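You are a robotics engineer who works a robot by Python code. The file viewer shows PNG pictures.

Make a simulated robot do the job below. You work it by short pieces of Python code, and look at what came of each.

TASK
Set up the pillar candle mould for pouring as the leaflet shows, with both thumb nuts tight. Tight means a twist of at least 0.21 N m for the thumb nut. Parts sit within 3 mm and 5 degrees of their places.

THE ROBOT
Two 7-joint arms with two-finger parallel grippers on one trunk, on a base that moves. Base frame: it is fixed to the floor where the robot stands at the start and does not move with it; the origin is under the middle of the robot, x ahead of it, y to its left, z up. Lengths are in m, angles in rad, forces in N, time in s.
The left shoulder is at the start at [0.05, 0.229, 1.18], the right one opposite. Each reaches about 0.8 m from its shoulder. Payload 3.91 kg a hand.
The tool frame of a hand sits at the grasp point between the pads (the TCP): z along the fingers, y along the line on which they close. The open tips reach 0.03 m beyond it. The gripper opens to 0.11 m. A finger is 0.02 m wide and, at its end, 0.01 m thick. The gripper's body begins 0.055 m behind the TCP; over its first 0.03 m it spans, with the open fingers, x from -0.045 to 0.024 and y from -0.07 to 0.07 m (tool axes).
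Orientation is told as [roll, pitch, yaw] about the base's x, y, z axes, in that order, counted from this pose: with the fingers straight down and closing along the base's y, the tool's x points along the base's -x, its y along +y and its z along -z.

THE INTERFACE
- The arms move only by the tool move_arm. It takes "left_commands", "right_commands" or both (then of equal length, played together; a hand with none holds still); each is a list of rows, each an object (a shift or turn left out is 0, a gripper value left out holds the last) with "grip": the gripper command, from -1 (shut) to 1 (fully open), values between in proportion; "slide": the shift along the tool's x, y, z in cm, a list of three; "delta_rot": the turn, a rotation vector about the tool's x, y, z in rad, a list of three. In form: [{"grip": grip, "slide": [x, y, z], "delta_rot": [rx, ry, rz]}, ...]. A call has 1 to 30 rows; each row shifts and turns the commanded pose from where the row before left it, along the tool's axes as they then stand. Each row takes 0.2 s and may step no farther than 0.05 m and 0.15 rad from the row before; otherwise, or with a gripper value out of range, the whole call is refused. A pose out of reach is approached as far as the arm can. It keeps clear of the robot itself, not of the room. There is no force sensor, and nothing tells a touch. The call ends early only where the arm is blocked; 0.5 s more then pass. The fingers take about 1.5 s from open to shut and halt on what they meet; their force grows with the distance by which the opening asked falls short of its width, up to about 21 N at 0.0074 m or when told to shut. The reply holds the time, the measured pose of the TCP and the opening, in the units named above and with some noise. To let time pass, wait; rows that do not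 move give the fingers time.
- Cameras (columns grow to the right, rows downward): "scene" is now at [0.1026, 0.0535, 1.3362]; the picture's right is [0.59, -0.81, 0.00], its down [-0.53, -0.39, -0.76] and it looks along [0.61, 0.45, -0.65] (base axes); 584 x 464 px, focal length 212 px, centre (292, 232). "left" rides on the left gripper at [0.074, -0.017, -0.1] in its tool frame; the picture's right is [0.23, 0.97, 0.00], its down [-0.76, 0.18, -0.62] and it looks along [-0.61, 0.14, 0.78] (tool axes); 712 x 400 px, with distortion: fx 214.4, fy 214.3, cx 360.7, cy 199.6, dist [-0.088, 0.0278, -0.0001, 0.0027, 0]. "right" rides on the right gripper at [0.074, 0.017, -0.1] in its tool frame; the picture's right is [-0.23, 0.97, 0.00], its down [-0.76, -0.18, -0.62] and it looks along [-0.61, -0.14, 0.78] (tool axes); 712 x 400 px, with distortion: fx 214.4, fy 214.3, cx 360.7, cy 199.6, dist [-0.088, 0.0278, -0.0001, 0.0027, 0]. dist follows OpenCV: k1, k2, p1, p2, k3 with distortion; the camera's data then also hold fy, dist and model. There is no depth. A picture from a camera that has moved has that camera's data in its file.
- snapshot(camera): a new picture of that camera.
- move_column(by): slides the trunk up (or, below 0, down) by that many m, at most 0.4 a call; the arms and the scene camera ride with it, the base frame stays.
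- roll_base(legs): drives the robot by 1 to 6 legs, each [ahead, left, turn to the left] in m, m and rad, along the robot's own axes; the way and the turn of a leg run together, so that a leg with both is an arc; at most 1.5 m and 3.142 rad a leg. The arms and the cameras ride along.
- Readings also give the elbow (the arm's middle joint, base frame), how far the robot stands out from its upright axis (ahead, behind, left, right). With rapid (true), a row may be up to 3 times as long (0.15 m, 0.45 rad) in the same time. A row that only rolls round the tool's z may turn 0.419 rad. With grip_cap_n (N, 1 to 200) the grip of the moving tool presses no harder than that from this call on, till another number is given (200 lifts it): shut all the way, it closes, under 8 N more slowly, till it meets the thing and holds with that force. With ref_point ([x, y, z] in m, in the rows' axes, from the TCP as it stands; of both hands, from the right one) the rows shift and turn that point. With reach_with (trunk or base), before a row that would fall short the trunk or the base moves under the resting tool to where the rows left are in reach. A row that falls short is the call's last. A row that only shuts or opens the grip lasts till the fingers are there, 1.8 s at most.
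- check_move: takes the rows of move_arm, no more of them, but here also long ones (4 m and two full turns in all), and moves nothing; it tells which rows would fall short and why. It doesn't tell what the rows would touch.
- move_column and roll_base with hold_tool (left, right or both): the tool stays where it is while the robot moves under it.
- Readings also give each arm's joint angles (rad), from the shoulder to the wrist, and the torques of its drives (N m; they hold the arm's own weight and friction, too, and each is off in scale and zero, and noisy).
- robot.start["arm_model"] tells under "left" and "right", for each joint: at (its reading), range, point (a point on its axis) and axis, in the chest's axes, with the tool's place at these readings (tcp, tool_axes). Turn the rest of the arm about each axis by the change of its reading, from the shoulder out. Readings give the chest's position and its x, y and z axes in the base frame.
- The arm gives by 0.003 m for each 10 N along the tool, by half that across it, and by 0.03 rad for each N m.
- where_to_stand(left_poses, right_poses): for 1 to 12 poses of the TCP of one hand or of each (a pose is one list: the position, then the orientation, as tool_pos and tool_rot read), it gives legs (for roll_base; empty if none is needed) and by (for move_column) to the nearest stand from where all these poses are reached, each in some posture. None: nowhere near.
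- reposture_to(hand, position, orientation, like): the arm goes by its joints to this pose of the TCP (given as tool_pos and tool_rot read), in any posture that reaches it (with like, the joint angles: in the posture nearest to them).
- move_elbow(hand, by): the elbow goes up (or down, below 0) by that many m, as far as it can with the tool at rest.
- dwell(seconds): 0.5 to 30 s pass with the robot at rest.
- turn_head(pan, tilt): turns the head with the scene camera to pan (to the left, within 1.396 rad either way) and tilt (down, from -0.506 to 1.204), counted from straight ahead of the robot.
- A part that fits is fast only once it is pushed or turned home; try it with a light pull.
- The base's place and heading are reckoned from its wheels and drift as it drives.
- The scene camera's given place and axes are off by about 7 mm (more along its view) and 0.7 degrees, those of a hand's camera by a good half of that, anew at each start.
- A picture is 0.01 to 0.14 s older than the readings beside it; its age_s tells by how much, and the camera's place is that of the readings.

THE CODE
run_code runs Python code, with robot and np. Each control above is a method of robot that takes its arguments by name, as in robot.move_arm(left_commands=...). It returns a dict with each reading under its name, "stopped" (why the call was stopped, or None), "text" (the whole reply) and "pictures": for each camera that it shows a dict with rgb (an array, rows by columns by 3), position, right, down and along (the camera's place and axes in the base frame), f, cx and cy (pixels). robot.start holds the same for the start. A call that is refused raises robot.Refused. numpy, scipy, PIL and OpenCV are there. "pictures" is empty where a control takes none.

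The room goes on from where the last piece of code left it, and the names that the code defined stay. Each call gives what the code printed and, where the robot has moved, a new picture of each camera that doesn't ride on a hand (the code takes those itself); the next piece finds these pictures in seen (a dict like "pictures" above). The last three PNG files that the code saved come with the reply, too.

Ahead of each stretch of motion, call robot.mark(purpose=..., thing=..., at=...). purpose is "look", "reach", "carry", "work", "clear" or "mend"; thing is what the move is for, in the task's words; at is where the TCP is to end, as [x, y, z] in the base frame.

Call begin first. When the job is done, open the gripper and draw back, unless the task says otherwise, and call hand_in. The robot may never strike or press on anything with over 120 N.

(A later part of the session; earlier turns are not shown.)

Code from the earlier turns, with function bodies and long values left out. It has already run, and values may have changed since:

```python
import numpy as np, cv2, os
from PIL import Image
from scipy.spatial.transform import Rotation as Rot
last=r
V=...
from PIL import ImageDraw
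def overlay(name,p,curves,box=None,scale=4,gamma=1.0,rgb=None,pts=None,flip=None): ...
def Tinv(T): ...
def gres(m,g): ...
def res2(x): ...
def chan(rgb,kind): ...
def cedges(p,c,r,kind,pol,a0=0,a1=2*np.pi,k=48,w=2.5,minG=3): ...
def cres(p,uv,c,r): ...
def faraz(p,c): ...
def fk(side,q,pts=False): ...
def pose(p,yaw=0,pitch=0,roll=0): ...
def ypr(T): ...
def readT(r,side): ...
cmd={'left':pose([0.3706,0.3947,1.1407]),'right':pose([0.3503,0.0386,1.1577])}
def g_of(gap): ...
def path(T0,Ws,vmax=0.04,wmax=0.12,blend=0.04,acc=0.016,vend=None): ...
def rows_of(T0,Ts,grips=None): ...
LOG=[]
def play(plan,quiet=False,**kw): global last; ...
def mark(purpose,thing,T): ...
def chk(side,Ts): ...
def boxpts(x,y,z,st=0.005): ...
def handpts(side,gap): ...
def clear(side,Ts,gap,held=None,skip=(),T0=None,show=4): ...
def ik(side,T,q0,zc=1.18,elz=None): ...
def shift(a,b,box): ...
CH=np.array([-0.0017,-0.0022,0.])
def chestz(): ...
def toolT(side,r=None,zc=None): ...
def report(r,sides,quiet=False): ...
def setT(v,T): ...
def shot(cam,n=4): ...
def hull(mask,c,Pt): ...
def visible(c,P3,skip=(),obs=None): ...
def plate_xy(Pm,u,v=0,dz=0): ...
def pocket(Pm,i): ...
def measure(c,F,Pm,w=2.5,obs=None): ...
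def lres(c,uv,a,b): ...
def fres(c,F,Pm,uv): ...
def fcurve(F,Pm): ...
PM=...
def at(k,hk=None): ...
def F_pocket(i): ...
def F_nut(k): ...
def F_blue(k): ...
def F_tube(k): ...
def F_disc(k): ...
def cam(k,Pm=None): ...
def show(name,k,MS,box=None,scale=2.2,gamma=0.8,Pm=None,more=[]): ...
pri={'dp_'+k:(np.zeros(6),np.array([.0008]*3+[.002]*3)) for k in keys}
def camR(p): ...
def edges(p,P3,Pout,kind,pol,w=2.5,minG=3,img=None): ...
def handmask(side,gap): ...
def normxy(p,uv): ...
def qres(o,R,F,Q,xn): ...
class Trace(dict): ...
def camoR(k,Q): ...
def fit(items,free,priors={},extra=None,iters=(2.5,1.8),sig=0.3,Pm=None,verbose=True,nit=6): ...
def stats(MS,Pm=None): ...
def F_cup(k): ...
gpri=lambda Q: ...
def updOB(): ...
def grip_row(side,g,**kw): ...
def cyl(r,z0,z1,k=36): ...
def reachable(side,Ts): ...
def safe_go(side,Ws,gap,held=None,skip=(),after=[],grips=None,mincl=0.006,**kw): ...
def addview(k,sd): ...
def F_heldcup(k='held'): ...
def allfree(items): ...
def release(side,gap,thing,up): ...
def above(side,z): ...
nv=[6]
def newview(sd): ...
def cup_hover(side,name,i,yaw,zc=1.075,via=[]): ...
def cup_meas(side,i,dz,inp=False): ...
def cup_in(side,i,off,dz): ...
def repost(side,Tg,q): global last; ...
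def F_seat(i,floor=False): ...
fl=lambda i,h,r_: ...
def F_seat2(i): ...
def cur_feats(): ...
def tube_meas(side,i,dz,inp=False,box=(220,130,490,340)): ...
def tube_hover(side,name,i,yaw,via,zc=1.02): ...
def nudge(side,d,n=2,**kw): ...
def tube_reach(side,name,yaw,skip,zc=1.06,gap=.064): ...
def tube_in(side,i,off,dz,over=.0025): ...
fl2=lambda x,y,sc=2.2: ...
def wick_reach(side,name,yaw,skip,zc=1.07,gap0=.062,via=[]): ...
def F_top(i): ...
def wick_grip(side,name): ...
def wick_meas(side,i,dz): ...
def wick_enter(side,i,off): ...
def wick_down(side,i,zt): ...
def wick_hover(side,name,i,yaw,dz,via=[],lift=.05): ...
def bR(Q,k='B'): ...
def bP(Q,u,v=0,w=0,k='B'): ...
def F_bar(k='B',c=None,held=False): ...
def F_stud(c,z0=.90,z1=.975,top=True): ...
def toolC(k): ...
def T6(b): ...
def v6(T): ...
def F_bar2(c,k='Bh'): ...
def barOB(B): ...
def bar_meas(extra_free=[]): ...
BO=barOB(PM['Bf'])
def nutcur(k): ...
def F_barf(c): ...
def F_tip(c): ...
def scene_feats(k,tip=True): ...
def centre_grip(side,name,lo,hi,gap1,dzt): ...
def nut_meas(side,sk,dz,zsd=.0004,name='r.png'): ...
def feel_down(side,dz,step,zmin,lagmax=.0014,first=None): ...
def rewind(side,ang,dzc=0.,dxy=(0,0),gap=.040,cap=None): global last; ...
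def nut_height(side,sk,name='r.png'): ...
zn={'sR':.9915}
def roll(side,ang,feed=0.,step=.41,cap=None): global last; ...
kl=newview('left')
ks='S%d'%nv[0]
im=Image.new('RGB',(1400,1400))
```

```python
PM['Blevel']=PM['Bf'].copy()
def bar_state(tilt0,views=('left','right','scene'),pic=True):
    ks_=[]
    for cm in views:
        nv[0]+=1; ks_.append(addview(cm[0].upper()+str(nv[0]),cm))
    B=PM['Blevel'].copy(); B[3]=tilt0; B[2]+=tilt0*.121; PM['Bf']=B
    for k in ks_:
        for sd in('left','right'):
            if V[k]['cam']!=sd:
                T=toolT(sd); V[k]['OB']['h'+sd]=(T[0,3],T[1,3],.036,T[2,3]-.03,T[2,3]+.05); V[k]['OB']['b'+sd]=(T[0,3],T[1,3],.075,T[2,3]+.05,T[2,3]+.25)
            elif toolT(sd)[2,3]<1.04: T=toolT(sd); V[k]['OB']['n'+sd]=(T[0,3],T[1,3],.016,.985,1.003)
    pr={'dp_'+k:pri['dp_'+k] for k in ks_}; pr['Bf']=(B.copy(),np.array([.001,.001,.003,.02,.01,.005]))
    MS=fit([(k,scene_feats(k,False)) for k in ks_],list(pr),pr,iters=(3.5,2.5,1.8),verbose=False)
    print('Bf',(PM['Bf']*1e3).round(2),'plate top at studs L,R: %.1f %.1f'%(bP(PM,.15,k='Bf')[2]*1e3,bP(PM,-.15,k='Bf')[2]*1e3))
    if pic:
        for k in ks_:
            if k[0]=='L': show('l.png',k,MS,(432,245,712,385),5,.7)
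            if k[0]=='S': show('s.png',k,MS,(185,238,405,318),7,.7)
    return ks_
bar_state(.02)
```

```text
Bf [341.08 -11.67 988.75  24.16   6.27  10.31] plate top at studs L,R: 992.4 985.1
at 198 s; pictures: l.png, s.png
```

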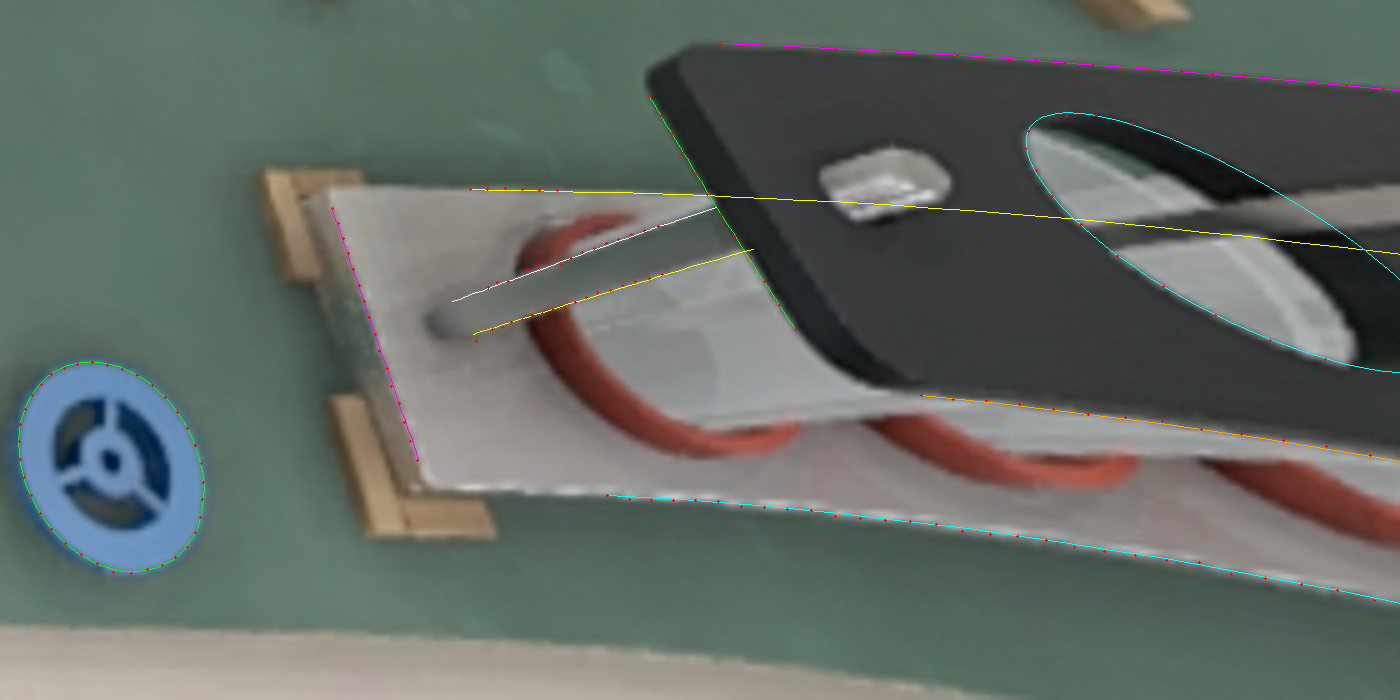

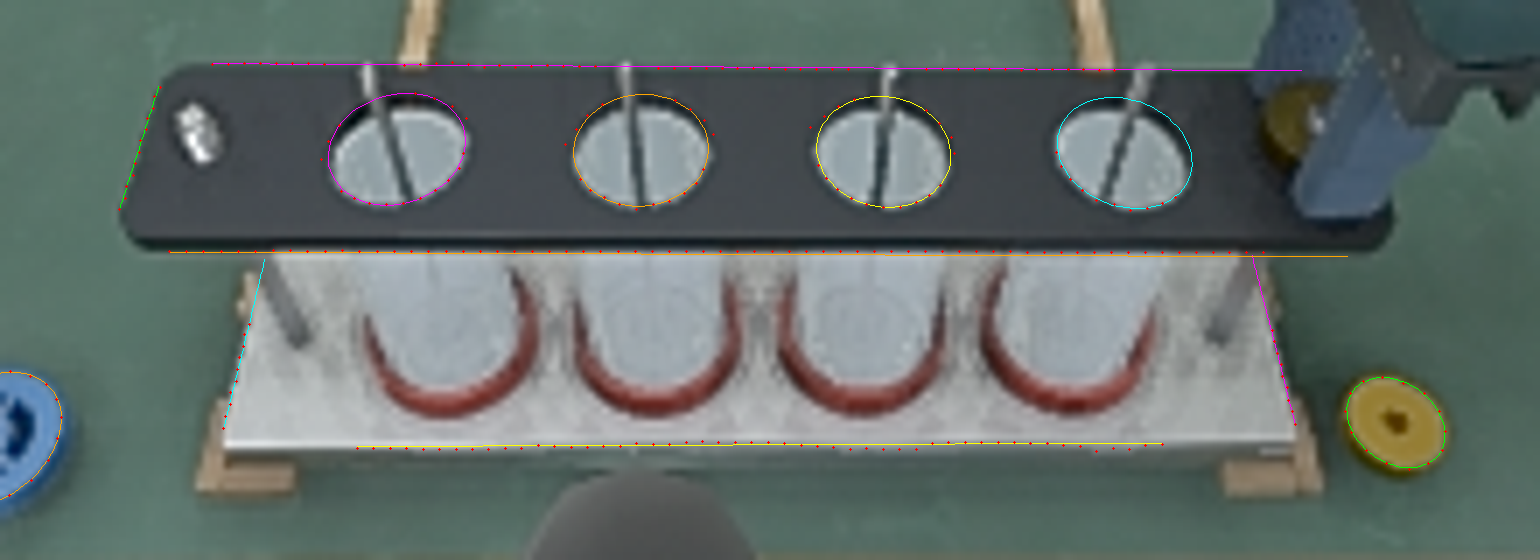

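```python
mark('mend','thumb nut',cmd['right'])
roll('right',-3.0,-.0013)
bar_state(.002)
```

```text
t 200.4 q7 -0.126 z 1.0235 err mm [ 0.2 -2.3  0.9] mrad [-2. -5. -3.] gap 0.0274 tau [7.17, -2.06, 6.76, 1.19, 0.15, -1.02, -0.04] 
Bf [340.81 -11.91 988.54  23.57  -2.1    7.12] plate top at studs L,R: 992.1 985.0
at 200 s; pictures: scene, l.png, s.png
```

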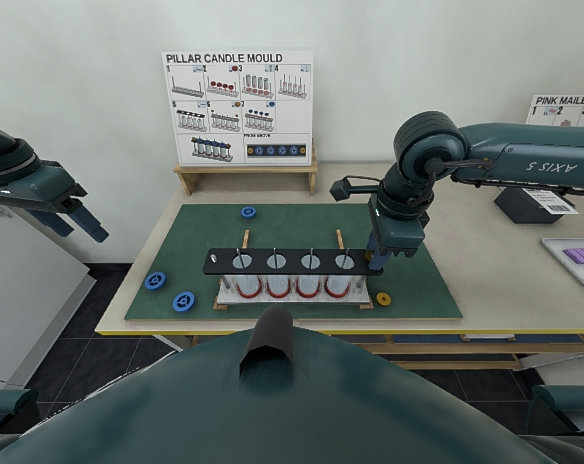

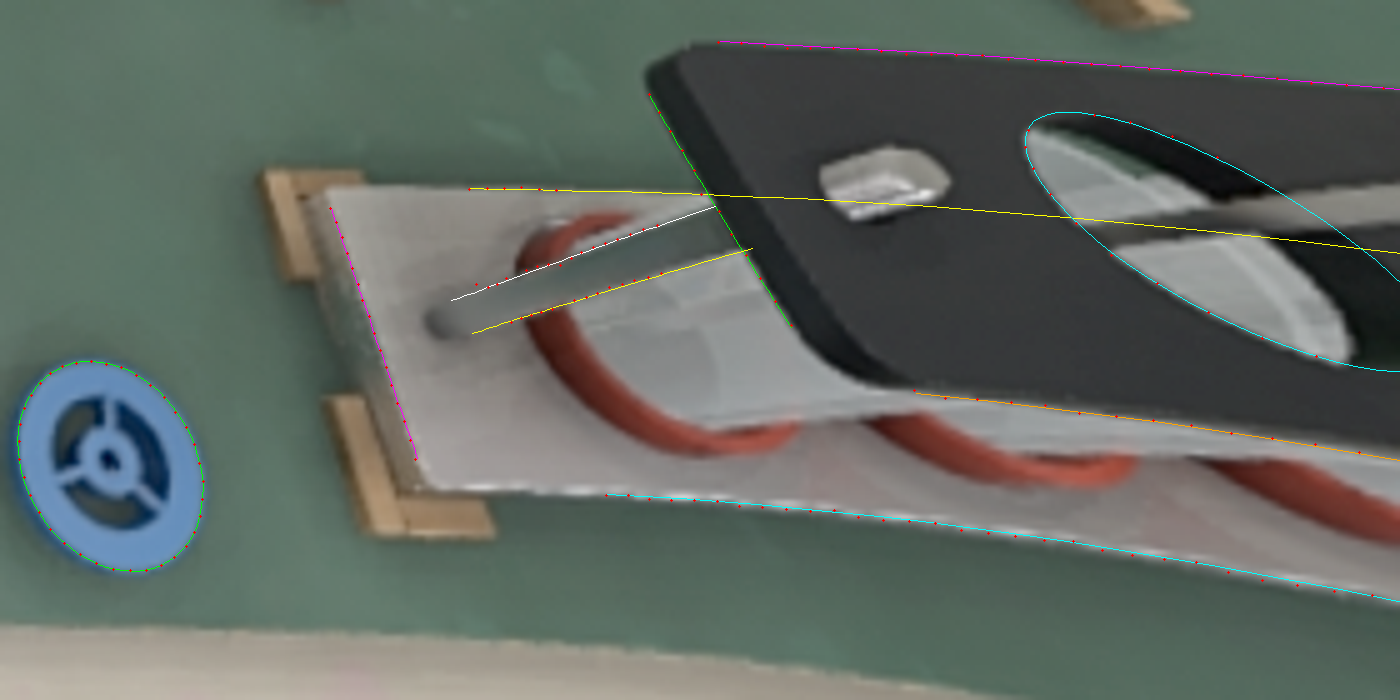

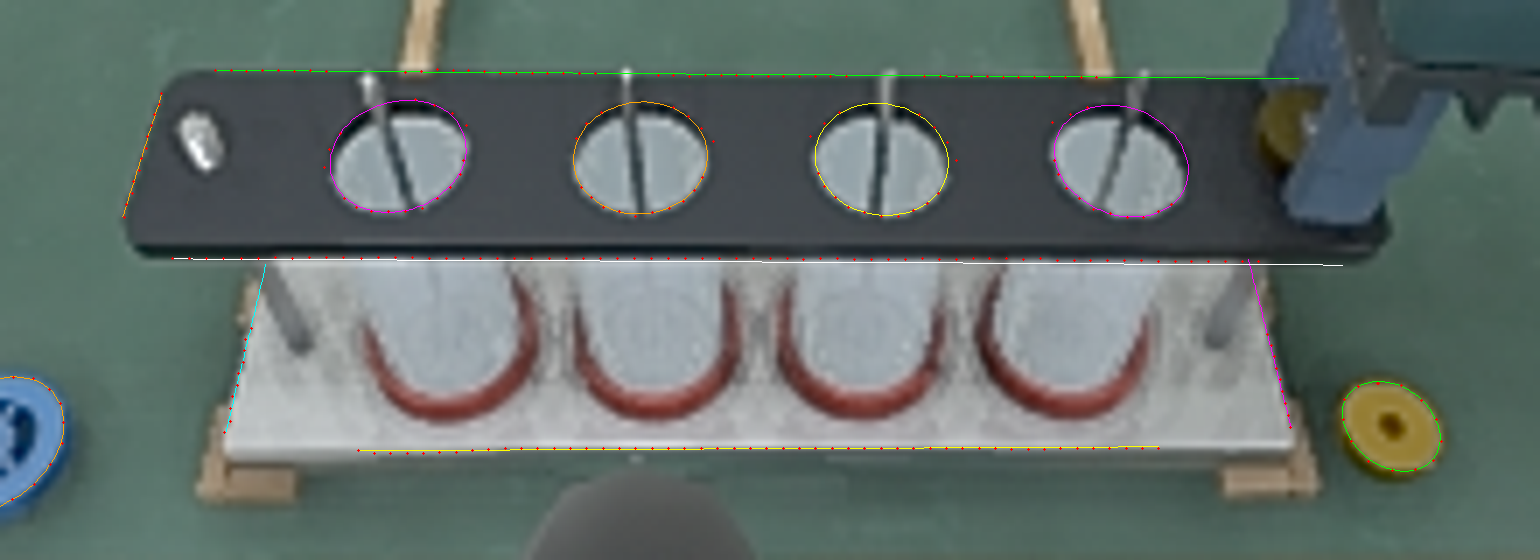

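```python
ks_=[k for k in V if k[0]=='R' and int(k[1:])>=62]; print(ks_)
ims=[]
for k in ks_:
    im=overlay(None,cam(k),[],(315,190,395,270),5,.7); ImageDraw.Draw(im).text((4,4),k+' q7 %.2f z %.4f'%(V[k]['q'][6],V[k]['Tfk'][2,3]),fill='white'); ims.append(im)
out=Image.new('RGB',(1600,400*((len(ims)+3)//4)))
for j,im in enumerate(ims): out.paste(im,((j%4)*400,(j//4)*400))
out.save('r1.png')
k=ks_[-1]; overlay('r.png',cam(k),[fcurve(F,PM) for F in F_barf(cam(k))],(200,140,500,400),4.5,.6)
```

```text
['R62', 'R63', 'R64', 'R65', 'R66', 'R67', 'R68', 'R70', 'R72', 'R75']
at 200 s; pictures: r1.png, r.png
```

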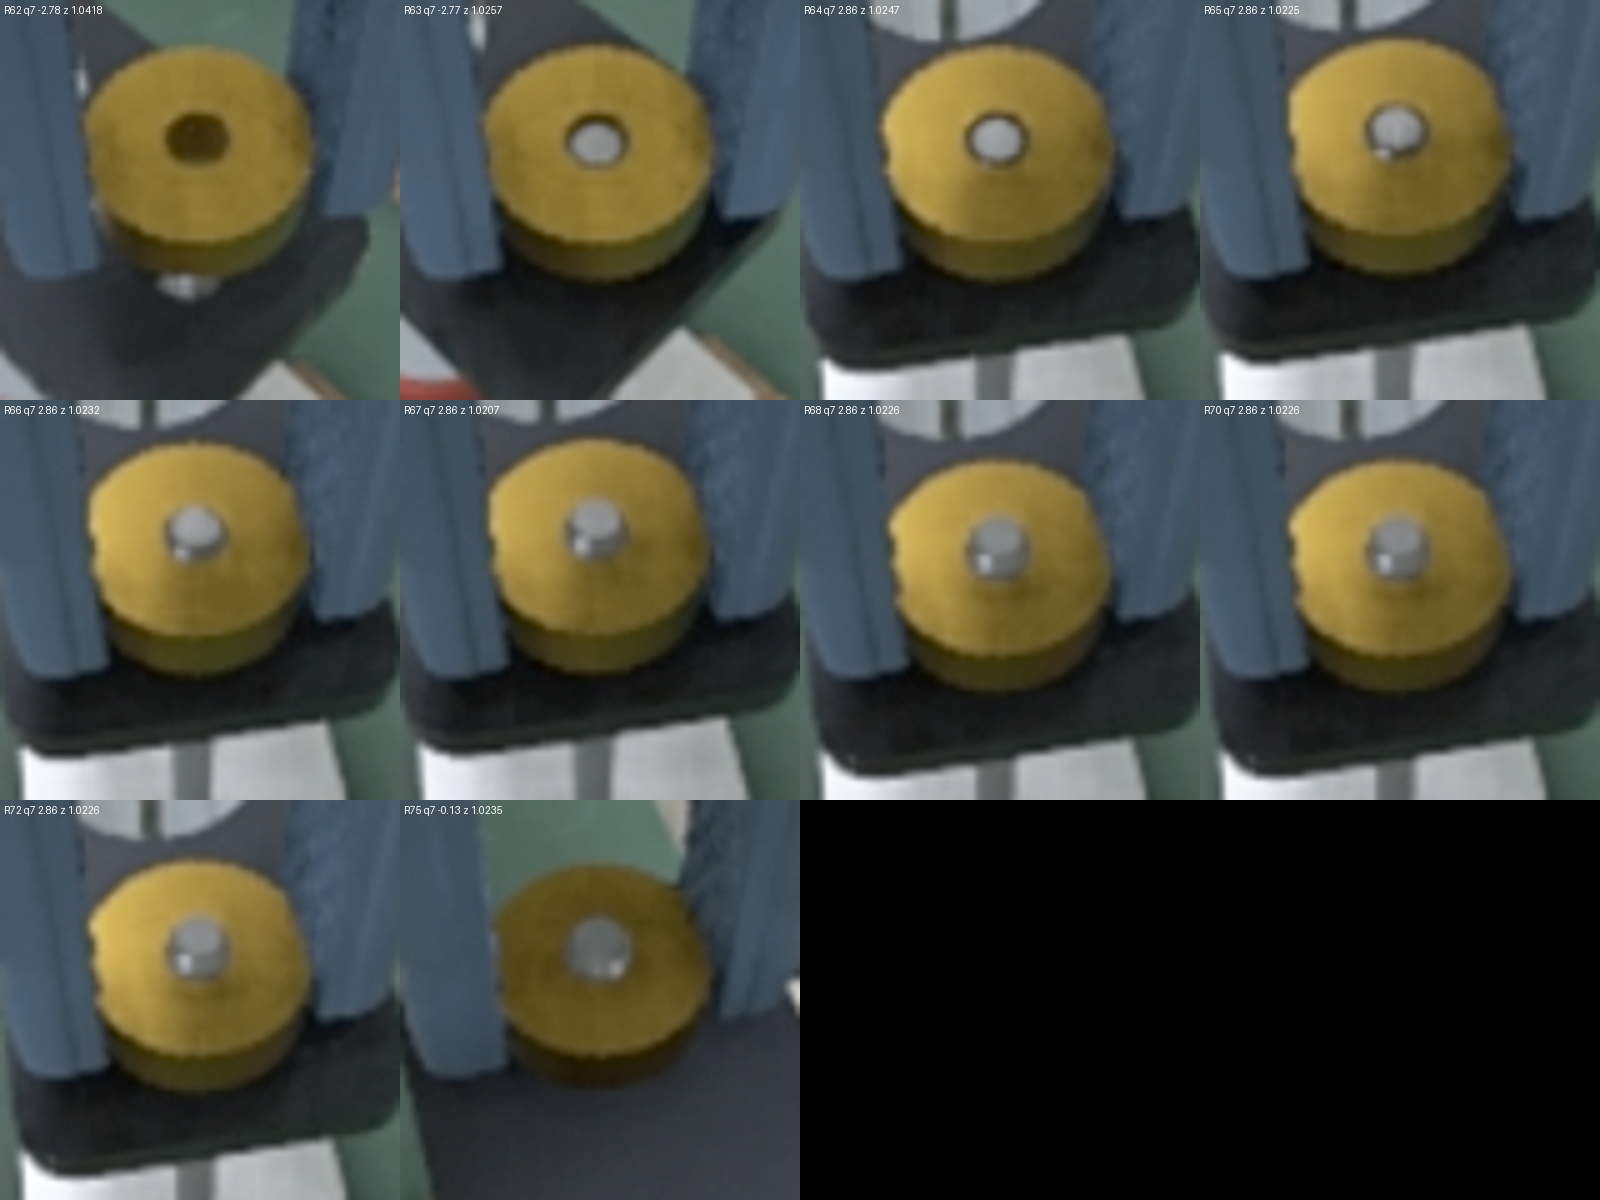

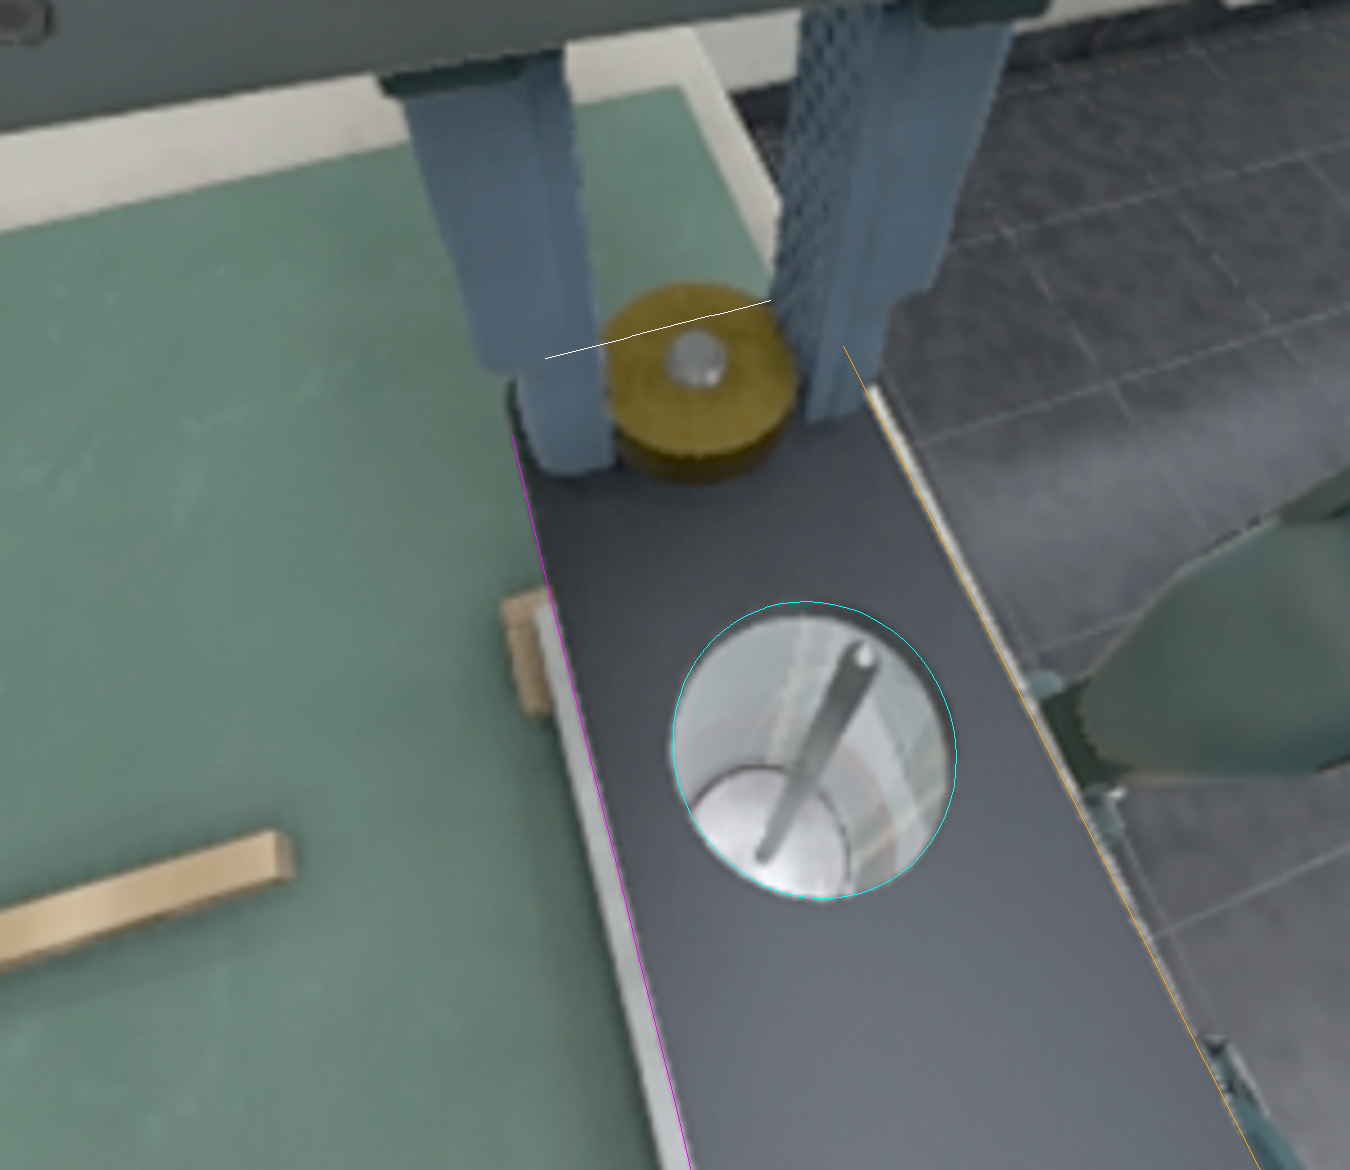

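```python
import inspect
ks=bar_state(0.02)
from PIL import Image
Image.fromarray(V[ks[1]]['rgb']).resize((1424,800),Image.LANCZOS).save('r.png')
print(last['right_joint angles'],last['right_joint torques'])
```

```text
Bf [340.81 -11.89 988.56  23.54  -1.68   7.08] plate top at studs L,R: 992.1 985.0
[1.737, 0.85, -1.639, 2.236, -1.452, 1.553, -0.126] [7.17, -2.06, 6.76, 1.19, 0.15, -1.02, -0.04]
at 200 s; pictures: l.png, s.png, r.png
```

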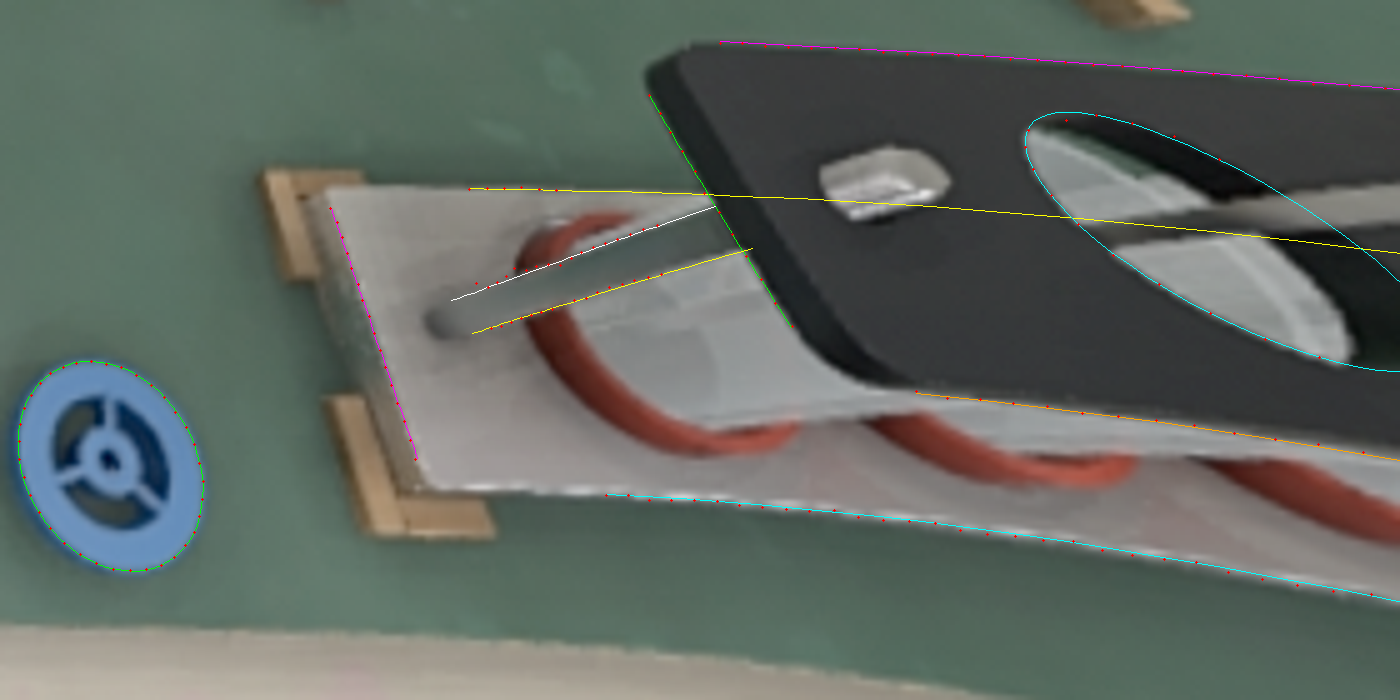

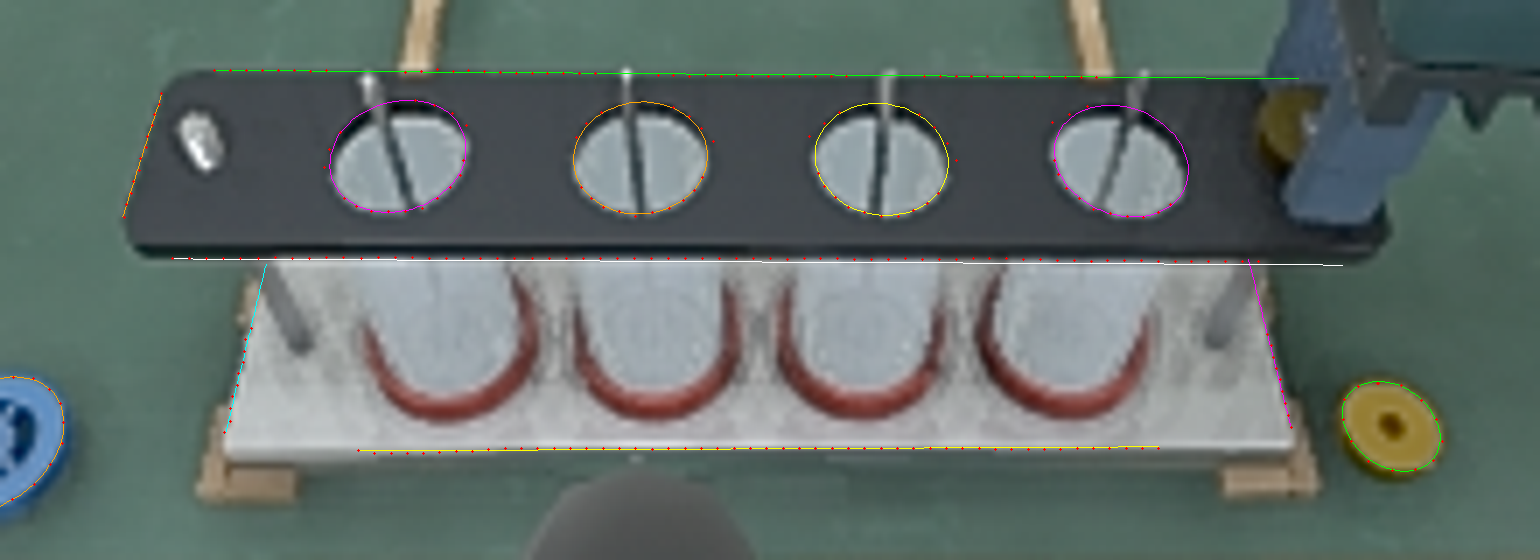

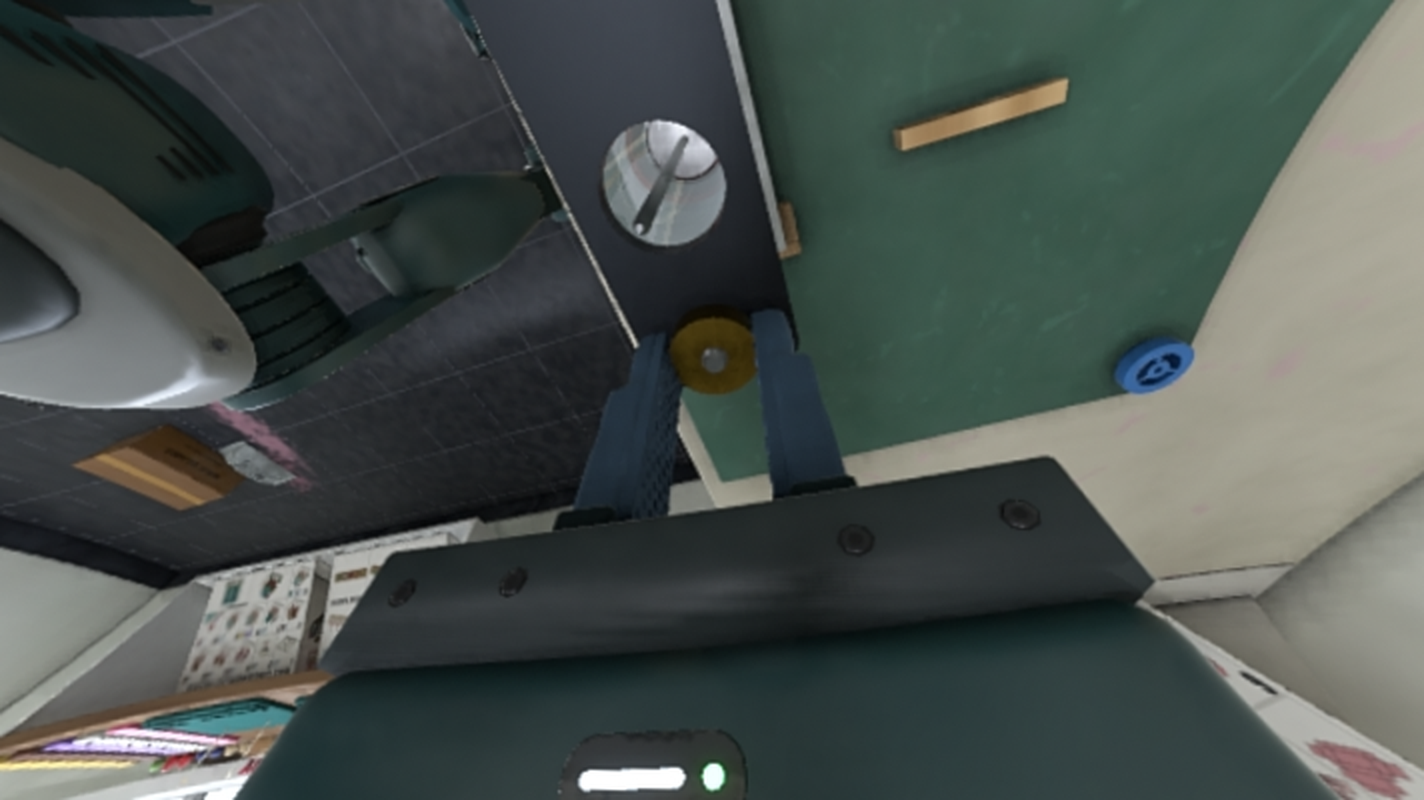

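```python
for c_,r_ in LOG[-22:]:
    T=fk('right',r_['right_joint angles']); T[:3,3]+=CH+[0,0,r_.get('zc',chestz())]
    print(r_['t'],'q7 %.2f'%r_['right_joint angles'][6],'cmd',(c_['right'][:3,3]*1e3).round(1),'fk-cmd',((T[:3,3]-c_['right'][:3,3])*1e3).round(1),'gap',r_['right_finger_gap'],r_['right_joint torques'])
print(list(V.keys())[-14:])
print([ (k,V[k].get('t')) for k in list(V.keys())[-14:]], V[ks[0]].keys())
```

```text
151.6 q7 -2.45 cmd [ 308.  -299.9 1040. ] fk-cmd [ 0.6 -0.5 -0.9] gap 0.0499 [4.94, -2.63, 6.11, 0.66, -0.03, -0.01, 0.03]
153.3 q7 -2.43 cmd [ 308.  -299.9  895. ] fk-cmd [ 0.8 -1.3 -1.1] gap 0.0499 [5.11, 0.55, 5.99, 2.8, -0.04, -0.08, 0.02]
154.0 q7 -2.42 cmd [ 307.  -299.1  895.8] fk-cmd [ 0.9 -1.6 -1. ] gap 0.029 [5.01, 1.12, 6.01, 2.33, -0.04, 0.01, -0.04]
157.1 q7 -2.78 cmd [ 341.7 -160.5 1043. ] fk-cmd [ 0.7 -0.4 -1.2] gap 0.0291 [8.63, -0.84, 6.73, 0.86, -0.06, -0.08, -0.01]
158.0 q7 -2.78 cmd [ 341.  -159.9 1036. ] fk-cmd [ 0.5 -1.2 -1. ] gap 0.0291 [8.43, -0.84, 6.66, 0.88, -0.11, -0.09, 0.05]
158.6 q7 -2.78 cmd [ 341.  -159.9 1034. ] fk-cmd [ 1.1 -0.9 -0.4] gap 0.0291 [8.21, -1.27, 6.57, 0.75, -0.08, -0.08, 0.0]
159.1 q7 -2.78 cmd [ 341.  -159.9 1032. ] fk-cmd [ 0.9 -0.8 -0.8] gap 0.0291 [8.3, -1.04, 6.55, 0.98, -0.09, -0.05, 0.03]
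159.6 q7 -2.78 cmd [ 341.  -159.9 1030. ] fk-cmd [ 0.8 -0.9 -1. ] gap 0.0291 [8.29, -0.89, 6.56, 1.0, -0.09, -0.09, 0.03]
160.2 q7 -2.78 cmd [ 341.  -159.9 1028. ] fk-cmd [ 0.8 -1.1 -0.8] gap 0.0291 [8.27, -1.05, 6.58, 0.74, -0.13, -0.02, -0.01]
160.6 q7 -2.77 cmd [ 341.  -159.9 1026. ] fk-cmd [ 0.9 -0.9 -0.4] gap 0.0291 [7.44, -1.15, 6.01, 0.91, -0.18, 0.01, 0.0]
160.9 q7 -2.77 cmd [ 341.  -159.9 1024. ] fk-cmd [ 1.  -0.5  1.7] gap 0.0291 [6.46, -1.72, 5.16, 1.1, -0.2, -0.11, 0.06]
162.2 q7 -1.18 cmd [ 341.  -159.9 1024. ] fk-cmd [ 1.2 -1.   1.1] gap 0.0291 [6.69, -1.24, 5.32, 0.77, -0.07, -0.18, 0.09]
164.5 q7 2.86 cmd [ 341.  -159.9 1024. ] fk-cmd [ 0.7 -1.4  1.3] gap 0.0291 [7.89, -0.88, 5.25, 0.57, -0.2, 0.32, 0.08]
168.9 q7 -2.78 cmd [ 341.  -159.9 1024. ] fk-cmd [ 0.1 -0.4  1.7] gap 0.0279 [8.52, -1.47, 6.51, 0.61, -0.12, -0.02, 0.04]
172.7 q7 2.86 cmd [ 341.  -159.9 1024. ] fk-cmd [ 0.2 -1.  -0.2] gap 0.0272 [10.31, -0.6, 7.77, 0.28, -0.16, 0.59, -0.05]
177.6 q7 -2.78 cmd [ 341.  -159.9 1024. ] fk-cmd [ 0.3 -1.1  2.3] gap 0.0284 [7.38, -0.18, 5.87, 0.86, -0.35, 0.38, -0.05]
180.8 q7 2.86 cmd [ 341.  -159.9 1024. ] fk-cmd [ 0.3 -1.5  2.1] gap 0.0271 [8.57, -1.67, 6.45, 0.7, 0.0, -0.1, 0.02]
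185.9 q7 -2.77 cmd [ 341.  -159.9 1022.9] fk-cmd [-0.2 -1.4  0.8] gap 0.0285 [8.36, -0.67, 6.64, 0.5, -0.12, 0.02, 0.03]
189.8 q7 2.86 cmd [ 341.  -159.9 1022.9] fk-cmd [-0.2 -1.4 -2.5] gap 0.027 [11.49, -1.18, 8.88, 0.33, -0.1, 0.21, 0.03]
194.2 q7 -2.77 cmd [ 341.3 -158.9 1022.6] fk-cmd [ 0.2 -1.7  2.8] gap 0.0285 [8.7, -1.53, 6.53, 1.2, 0.24, -0.19, -0.01]
198.3 q7 2.86 cmd [ 341.3 -158.9 1021.3] fk-cmd [ 0.5 -1.4  4.5] gap 0.0274 [6.51, -2.44, 5.38, 0.61, -0.14, -0.18, -0.06]
200.4 q7 -0.13 cmd [ 341.3 -158.9 1022.6] fk-cmd [ 0.2 -2.3  0.9] gap 0.0274 [7.17, -2.06, 6.76, 1.19, 0.15, -1.02, -0.04]
['R67', 'R68', 'L69', 'R70', 'S70', 'L71', 'R72', 'S73', 'L74', 'R75', 'S76', 'L77', 'R78', 'S79']
[('R67', None), ('R68', None), ('L69', None), ('R70', None), ('S70', None), ('L71', None), ('R72', None), ('S73', None), ('L74', None), ('R75', None), ('S76', None), ('L77', None), ('R78', None), ('S79', None)] dict_keys(['position', 'right', 'down', 'along', 'f', 'cx', 'cy', 'fy', 'dist', 'model', 'age_s', 'rgb', 'cam', 'grp', 'OB', 'Tread', 'Tfk', 'gap', 'q', 'cmd'])
at 200 s; pictures: none, as the robot has not moved
```

```python
def roll2(side,ang,d=(0,0,0),step=.41,cap=None,pre=[],post=[]):
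    """turn about the tool's z, with a small shift d (frame F) in the first row"""
    global last
    d=np.array(d,float); sh=np.linalg.norm(d)>1e-6; a0=min(.14,abs(ang))*np.sign(ang) if sh else 0.
    n=int(np.ceil(abs(ang-a0)/step-1e-9)); T=cmd[side].copy()
    rows=list(pre)+([{'delta_rot':[0.,0.,float(a0)],'slide':[float(x) for x in d@T[:3,:3]*100]}] if sh else [])+[{'delta_rot':[0.,0.,float((ang-a0)/n)]} for _ in range(n)]+list(post)
    r=robot.move_arm(**{side+'_commands':rows},**({'grip_cap_n':cap} if cap else {})); last=r
    T[:3,3]+=d; T[:3,:3]=T[:3,:3]@Rot.from_euler('z',ang).as_matrix(); cmd[side]=T
    LOG.append(({k:v.copy() for k,v in cmd.items()},{k:v for k,v in r.items() if k!='pictures'})); LOG[-1][1]['zc']=chestz()
    F=toolT(side); e=Rot.from_matrix(T[:3,:3].T@F[:3,:3]).as_rotvec()
    print('t',r['t'],'q7',r[side+'_joint angles'][6],'z %.4f'%F[2,3],'err mm',((F[:3,3]-T[:3,3])*1e3).round(1),'mrad',(e*1e3).round(0),'gap',r[side+'_finger_gap'],'tau',r[side+'_joint torques'],r['stopped'] or '')
    if r['stopped']: print(r['text']); raise RuntimeError('stopped')
    return r
T=cmd['right'].copy(); T[:3,3]+=[0,-.001,.0006]
mark('mend','thumb nut',T)
roll2('right',-2.62,(0,-.001,.0006))
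ks=bar_state(0.012)
Image.fromarray(V[ks[1]]['rgb'][120:240,270:450]).resize((1080,720),Image.LANCZOS).save('r.png')
```

```text
t 202.3 q7 -2.744 z 1.0242 err mm [ 0.9 -0.7  1. ] mrad [-1. -7. -1.] gap 0.0274 tau [7.0, -0.64, 5.51, 1.25, 0.22, 0.46, -0.07] 
Bf [340.89 -11.68 988.62  24.33   3.14   9.15] plate top at studs L,R: 992.3 985.0
at 202 s; pictures: scene, l.png, s.png, r.png
```

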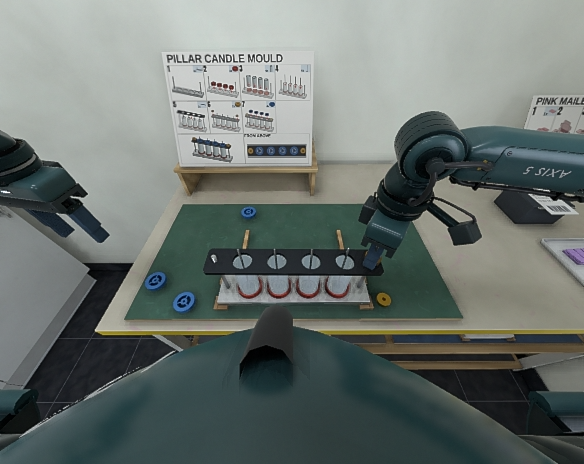

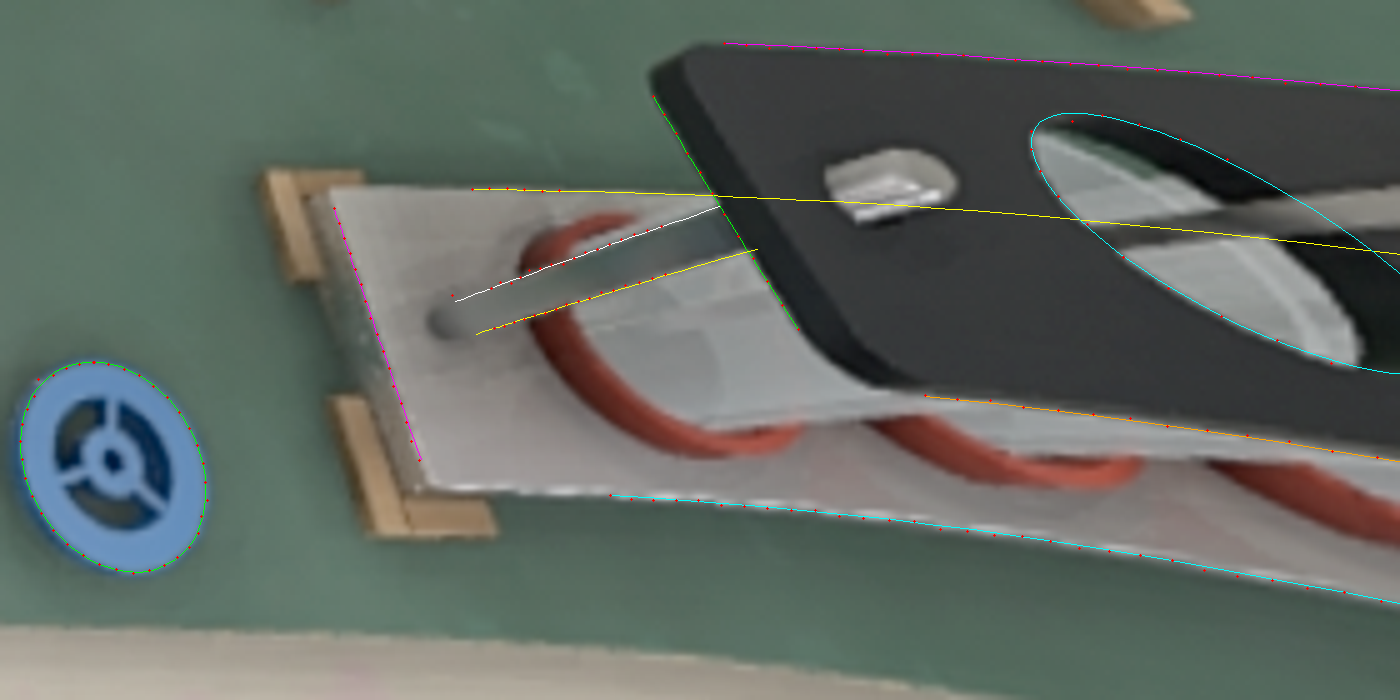

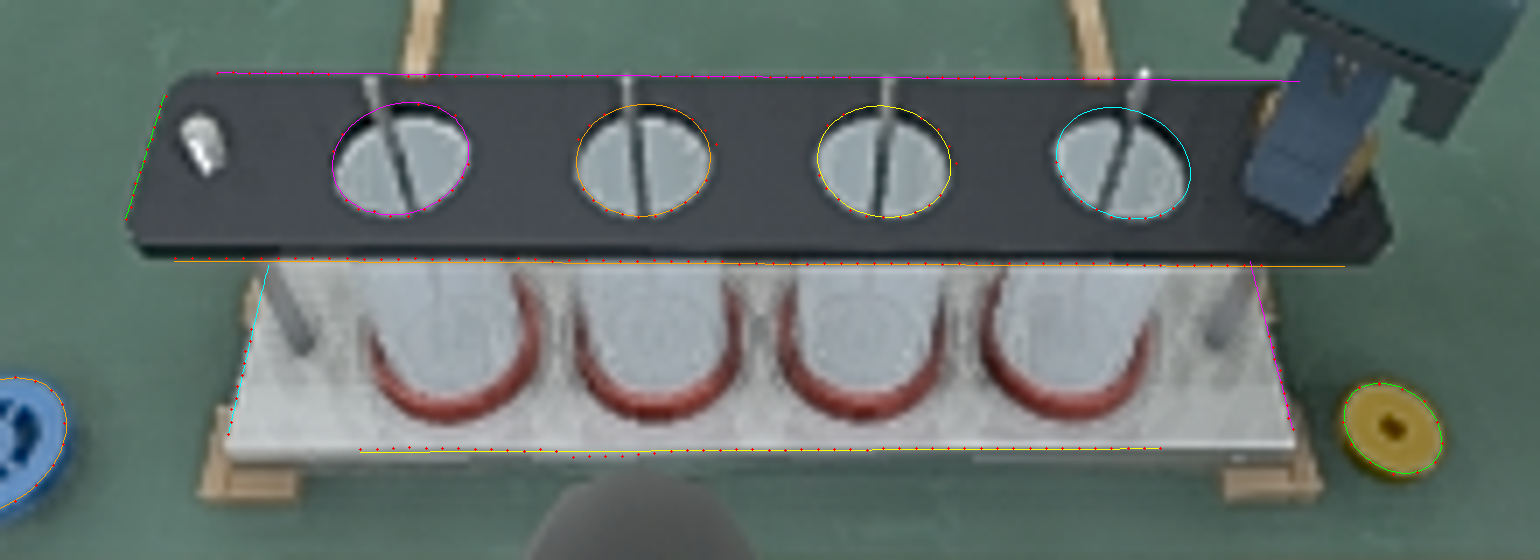

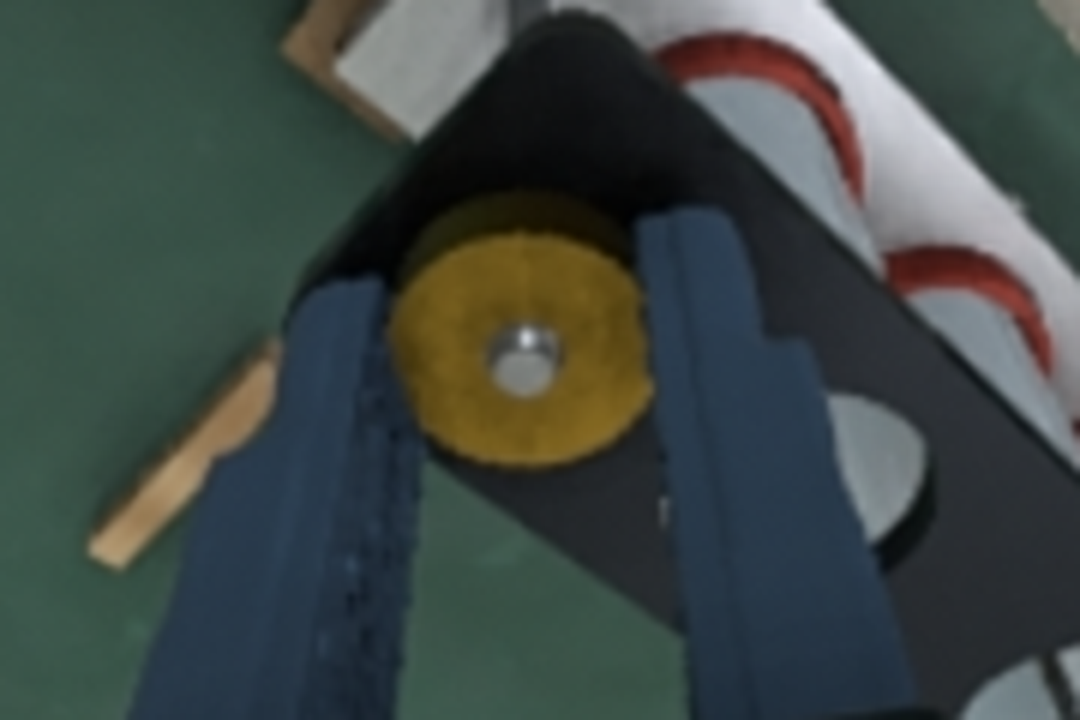

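```python
Rk=[k for k in V if k[0]=='R' and k[1:].isdigit() and int(k[1:])>=60]
tiles=[]
from PIL import ImageDraw
for k in Rk:
    im=Image.fromarray(V[k]['rgb'][148:204,328:388]).resize((360,336),Image.BICUBIC); d=ImageDraw.Draw(im)
    d.text((3,3),'%s q7 %.2f z %.4f gap %.4f'%(k,V[k]['q'][6],V[k]['Tfk'][2,3],V[k]['gap']),fill=(255,255,255)); tiles.append(np.array(im))
print(Rk)
while len(tiles)%4: tiles.append(np.zeros_like(tiles[0]))
Image.fromarray(np.vstack([np.hstack(tiles[i:i+4]) for i in range(0,len(tiles),4)])).save('r.png')
```

```text
['R60', 'R61', 'R62', 'R63', 'R64', 'R65', 'R66', 'R67', 'R68', 'R70', 'R72', 'R75', 'R78', 'R81']
at 202 s; pictures: r.png
```

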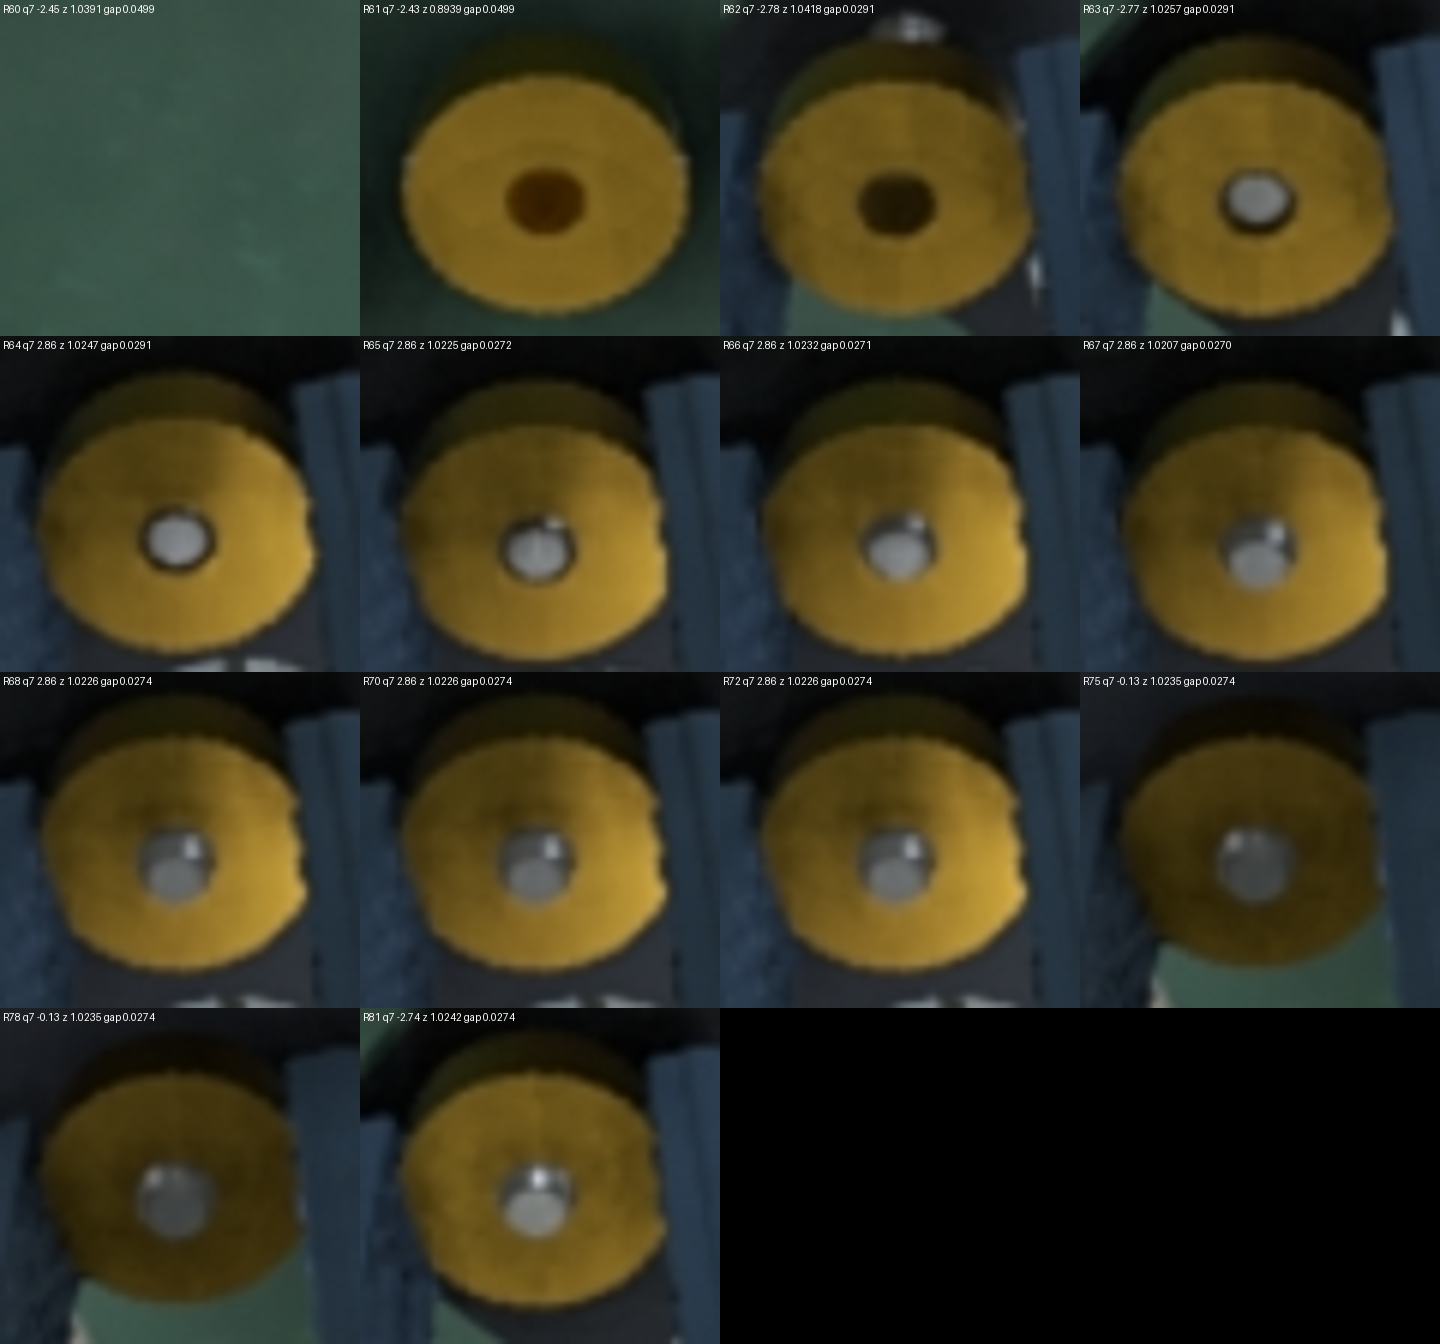

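```python
from scipy.ndimage import map_coordinates, gaussian_filter
import matplotlib
def tipprof(k):
    I=V[k]['rgb'].astype(float); ch=(I[...,0]-I[...,2])/(I[...,0]+I[...,2]+8)
    sub=ch[172:192,350:366]; yy,xx=np.mgrid[172:192,350:366]; w=np.clip(0.25-sub,0,None); cx,cy=(w*xx).sum()/w.sum(),(w*yy).sum()/w.sum()
    ys=np.arange(150,204,.05); f=lambda A:np.mean([map_coordinates(A,[ys,np.full_like(ys,cx+o)],order=3) for o in(-1,0,1)],0)
    return ys,f(I[...,0]),f(I[...,2]),cx,cy
out=[]
for k in ['R63','R64','R65','R66','R67','R68','R70','R72','R75','R78','R81']:
    ys,R_,B_,cx,cy=tipprof(k); Y=R_-B_; d=np.gradient(Y,ys)
    def pk(a,b,sg):
        m=(ys>a)&(ys<b); v=np.clip(sg*d[m],0,None); v=np.clip(v-.4*v.max(),0,None); return (v*ys[m]).sum()/v.sum()
    top=pk(cy-26,cy-16,1); b0=pk(cy-9,cy-2,-1); b1=pk(cy+2,cy+9,1); bot=pk(cy+12,cy+22,-1)
    print(k,'q7 %.2f'%V[k]['q'][6],'top %.2f bore %.2f tipfar %.2f bottom %.2f'%(top,b0,b1,bot),'| blob len %.2f  tipfar rel centre %.2f'%(b1-b0,b1-(top+bot)/2))
```

```text
Traceback (most recent call last):
  File "code76", line 2, in <module>
    import matplotlib
ModuleNotFoundError: No module named 'matplotlib'
at 202 s; pictures: none, as the robot has not moved
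```

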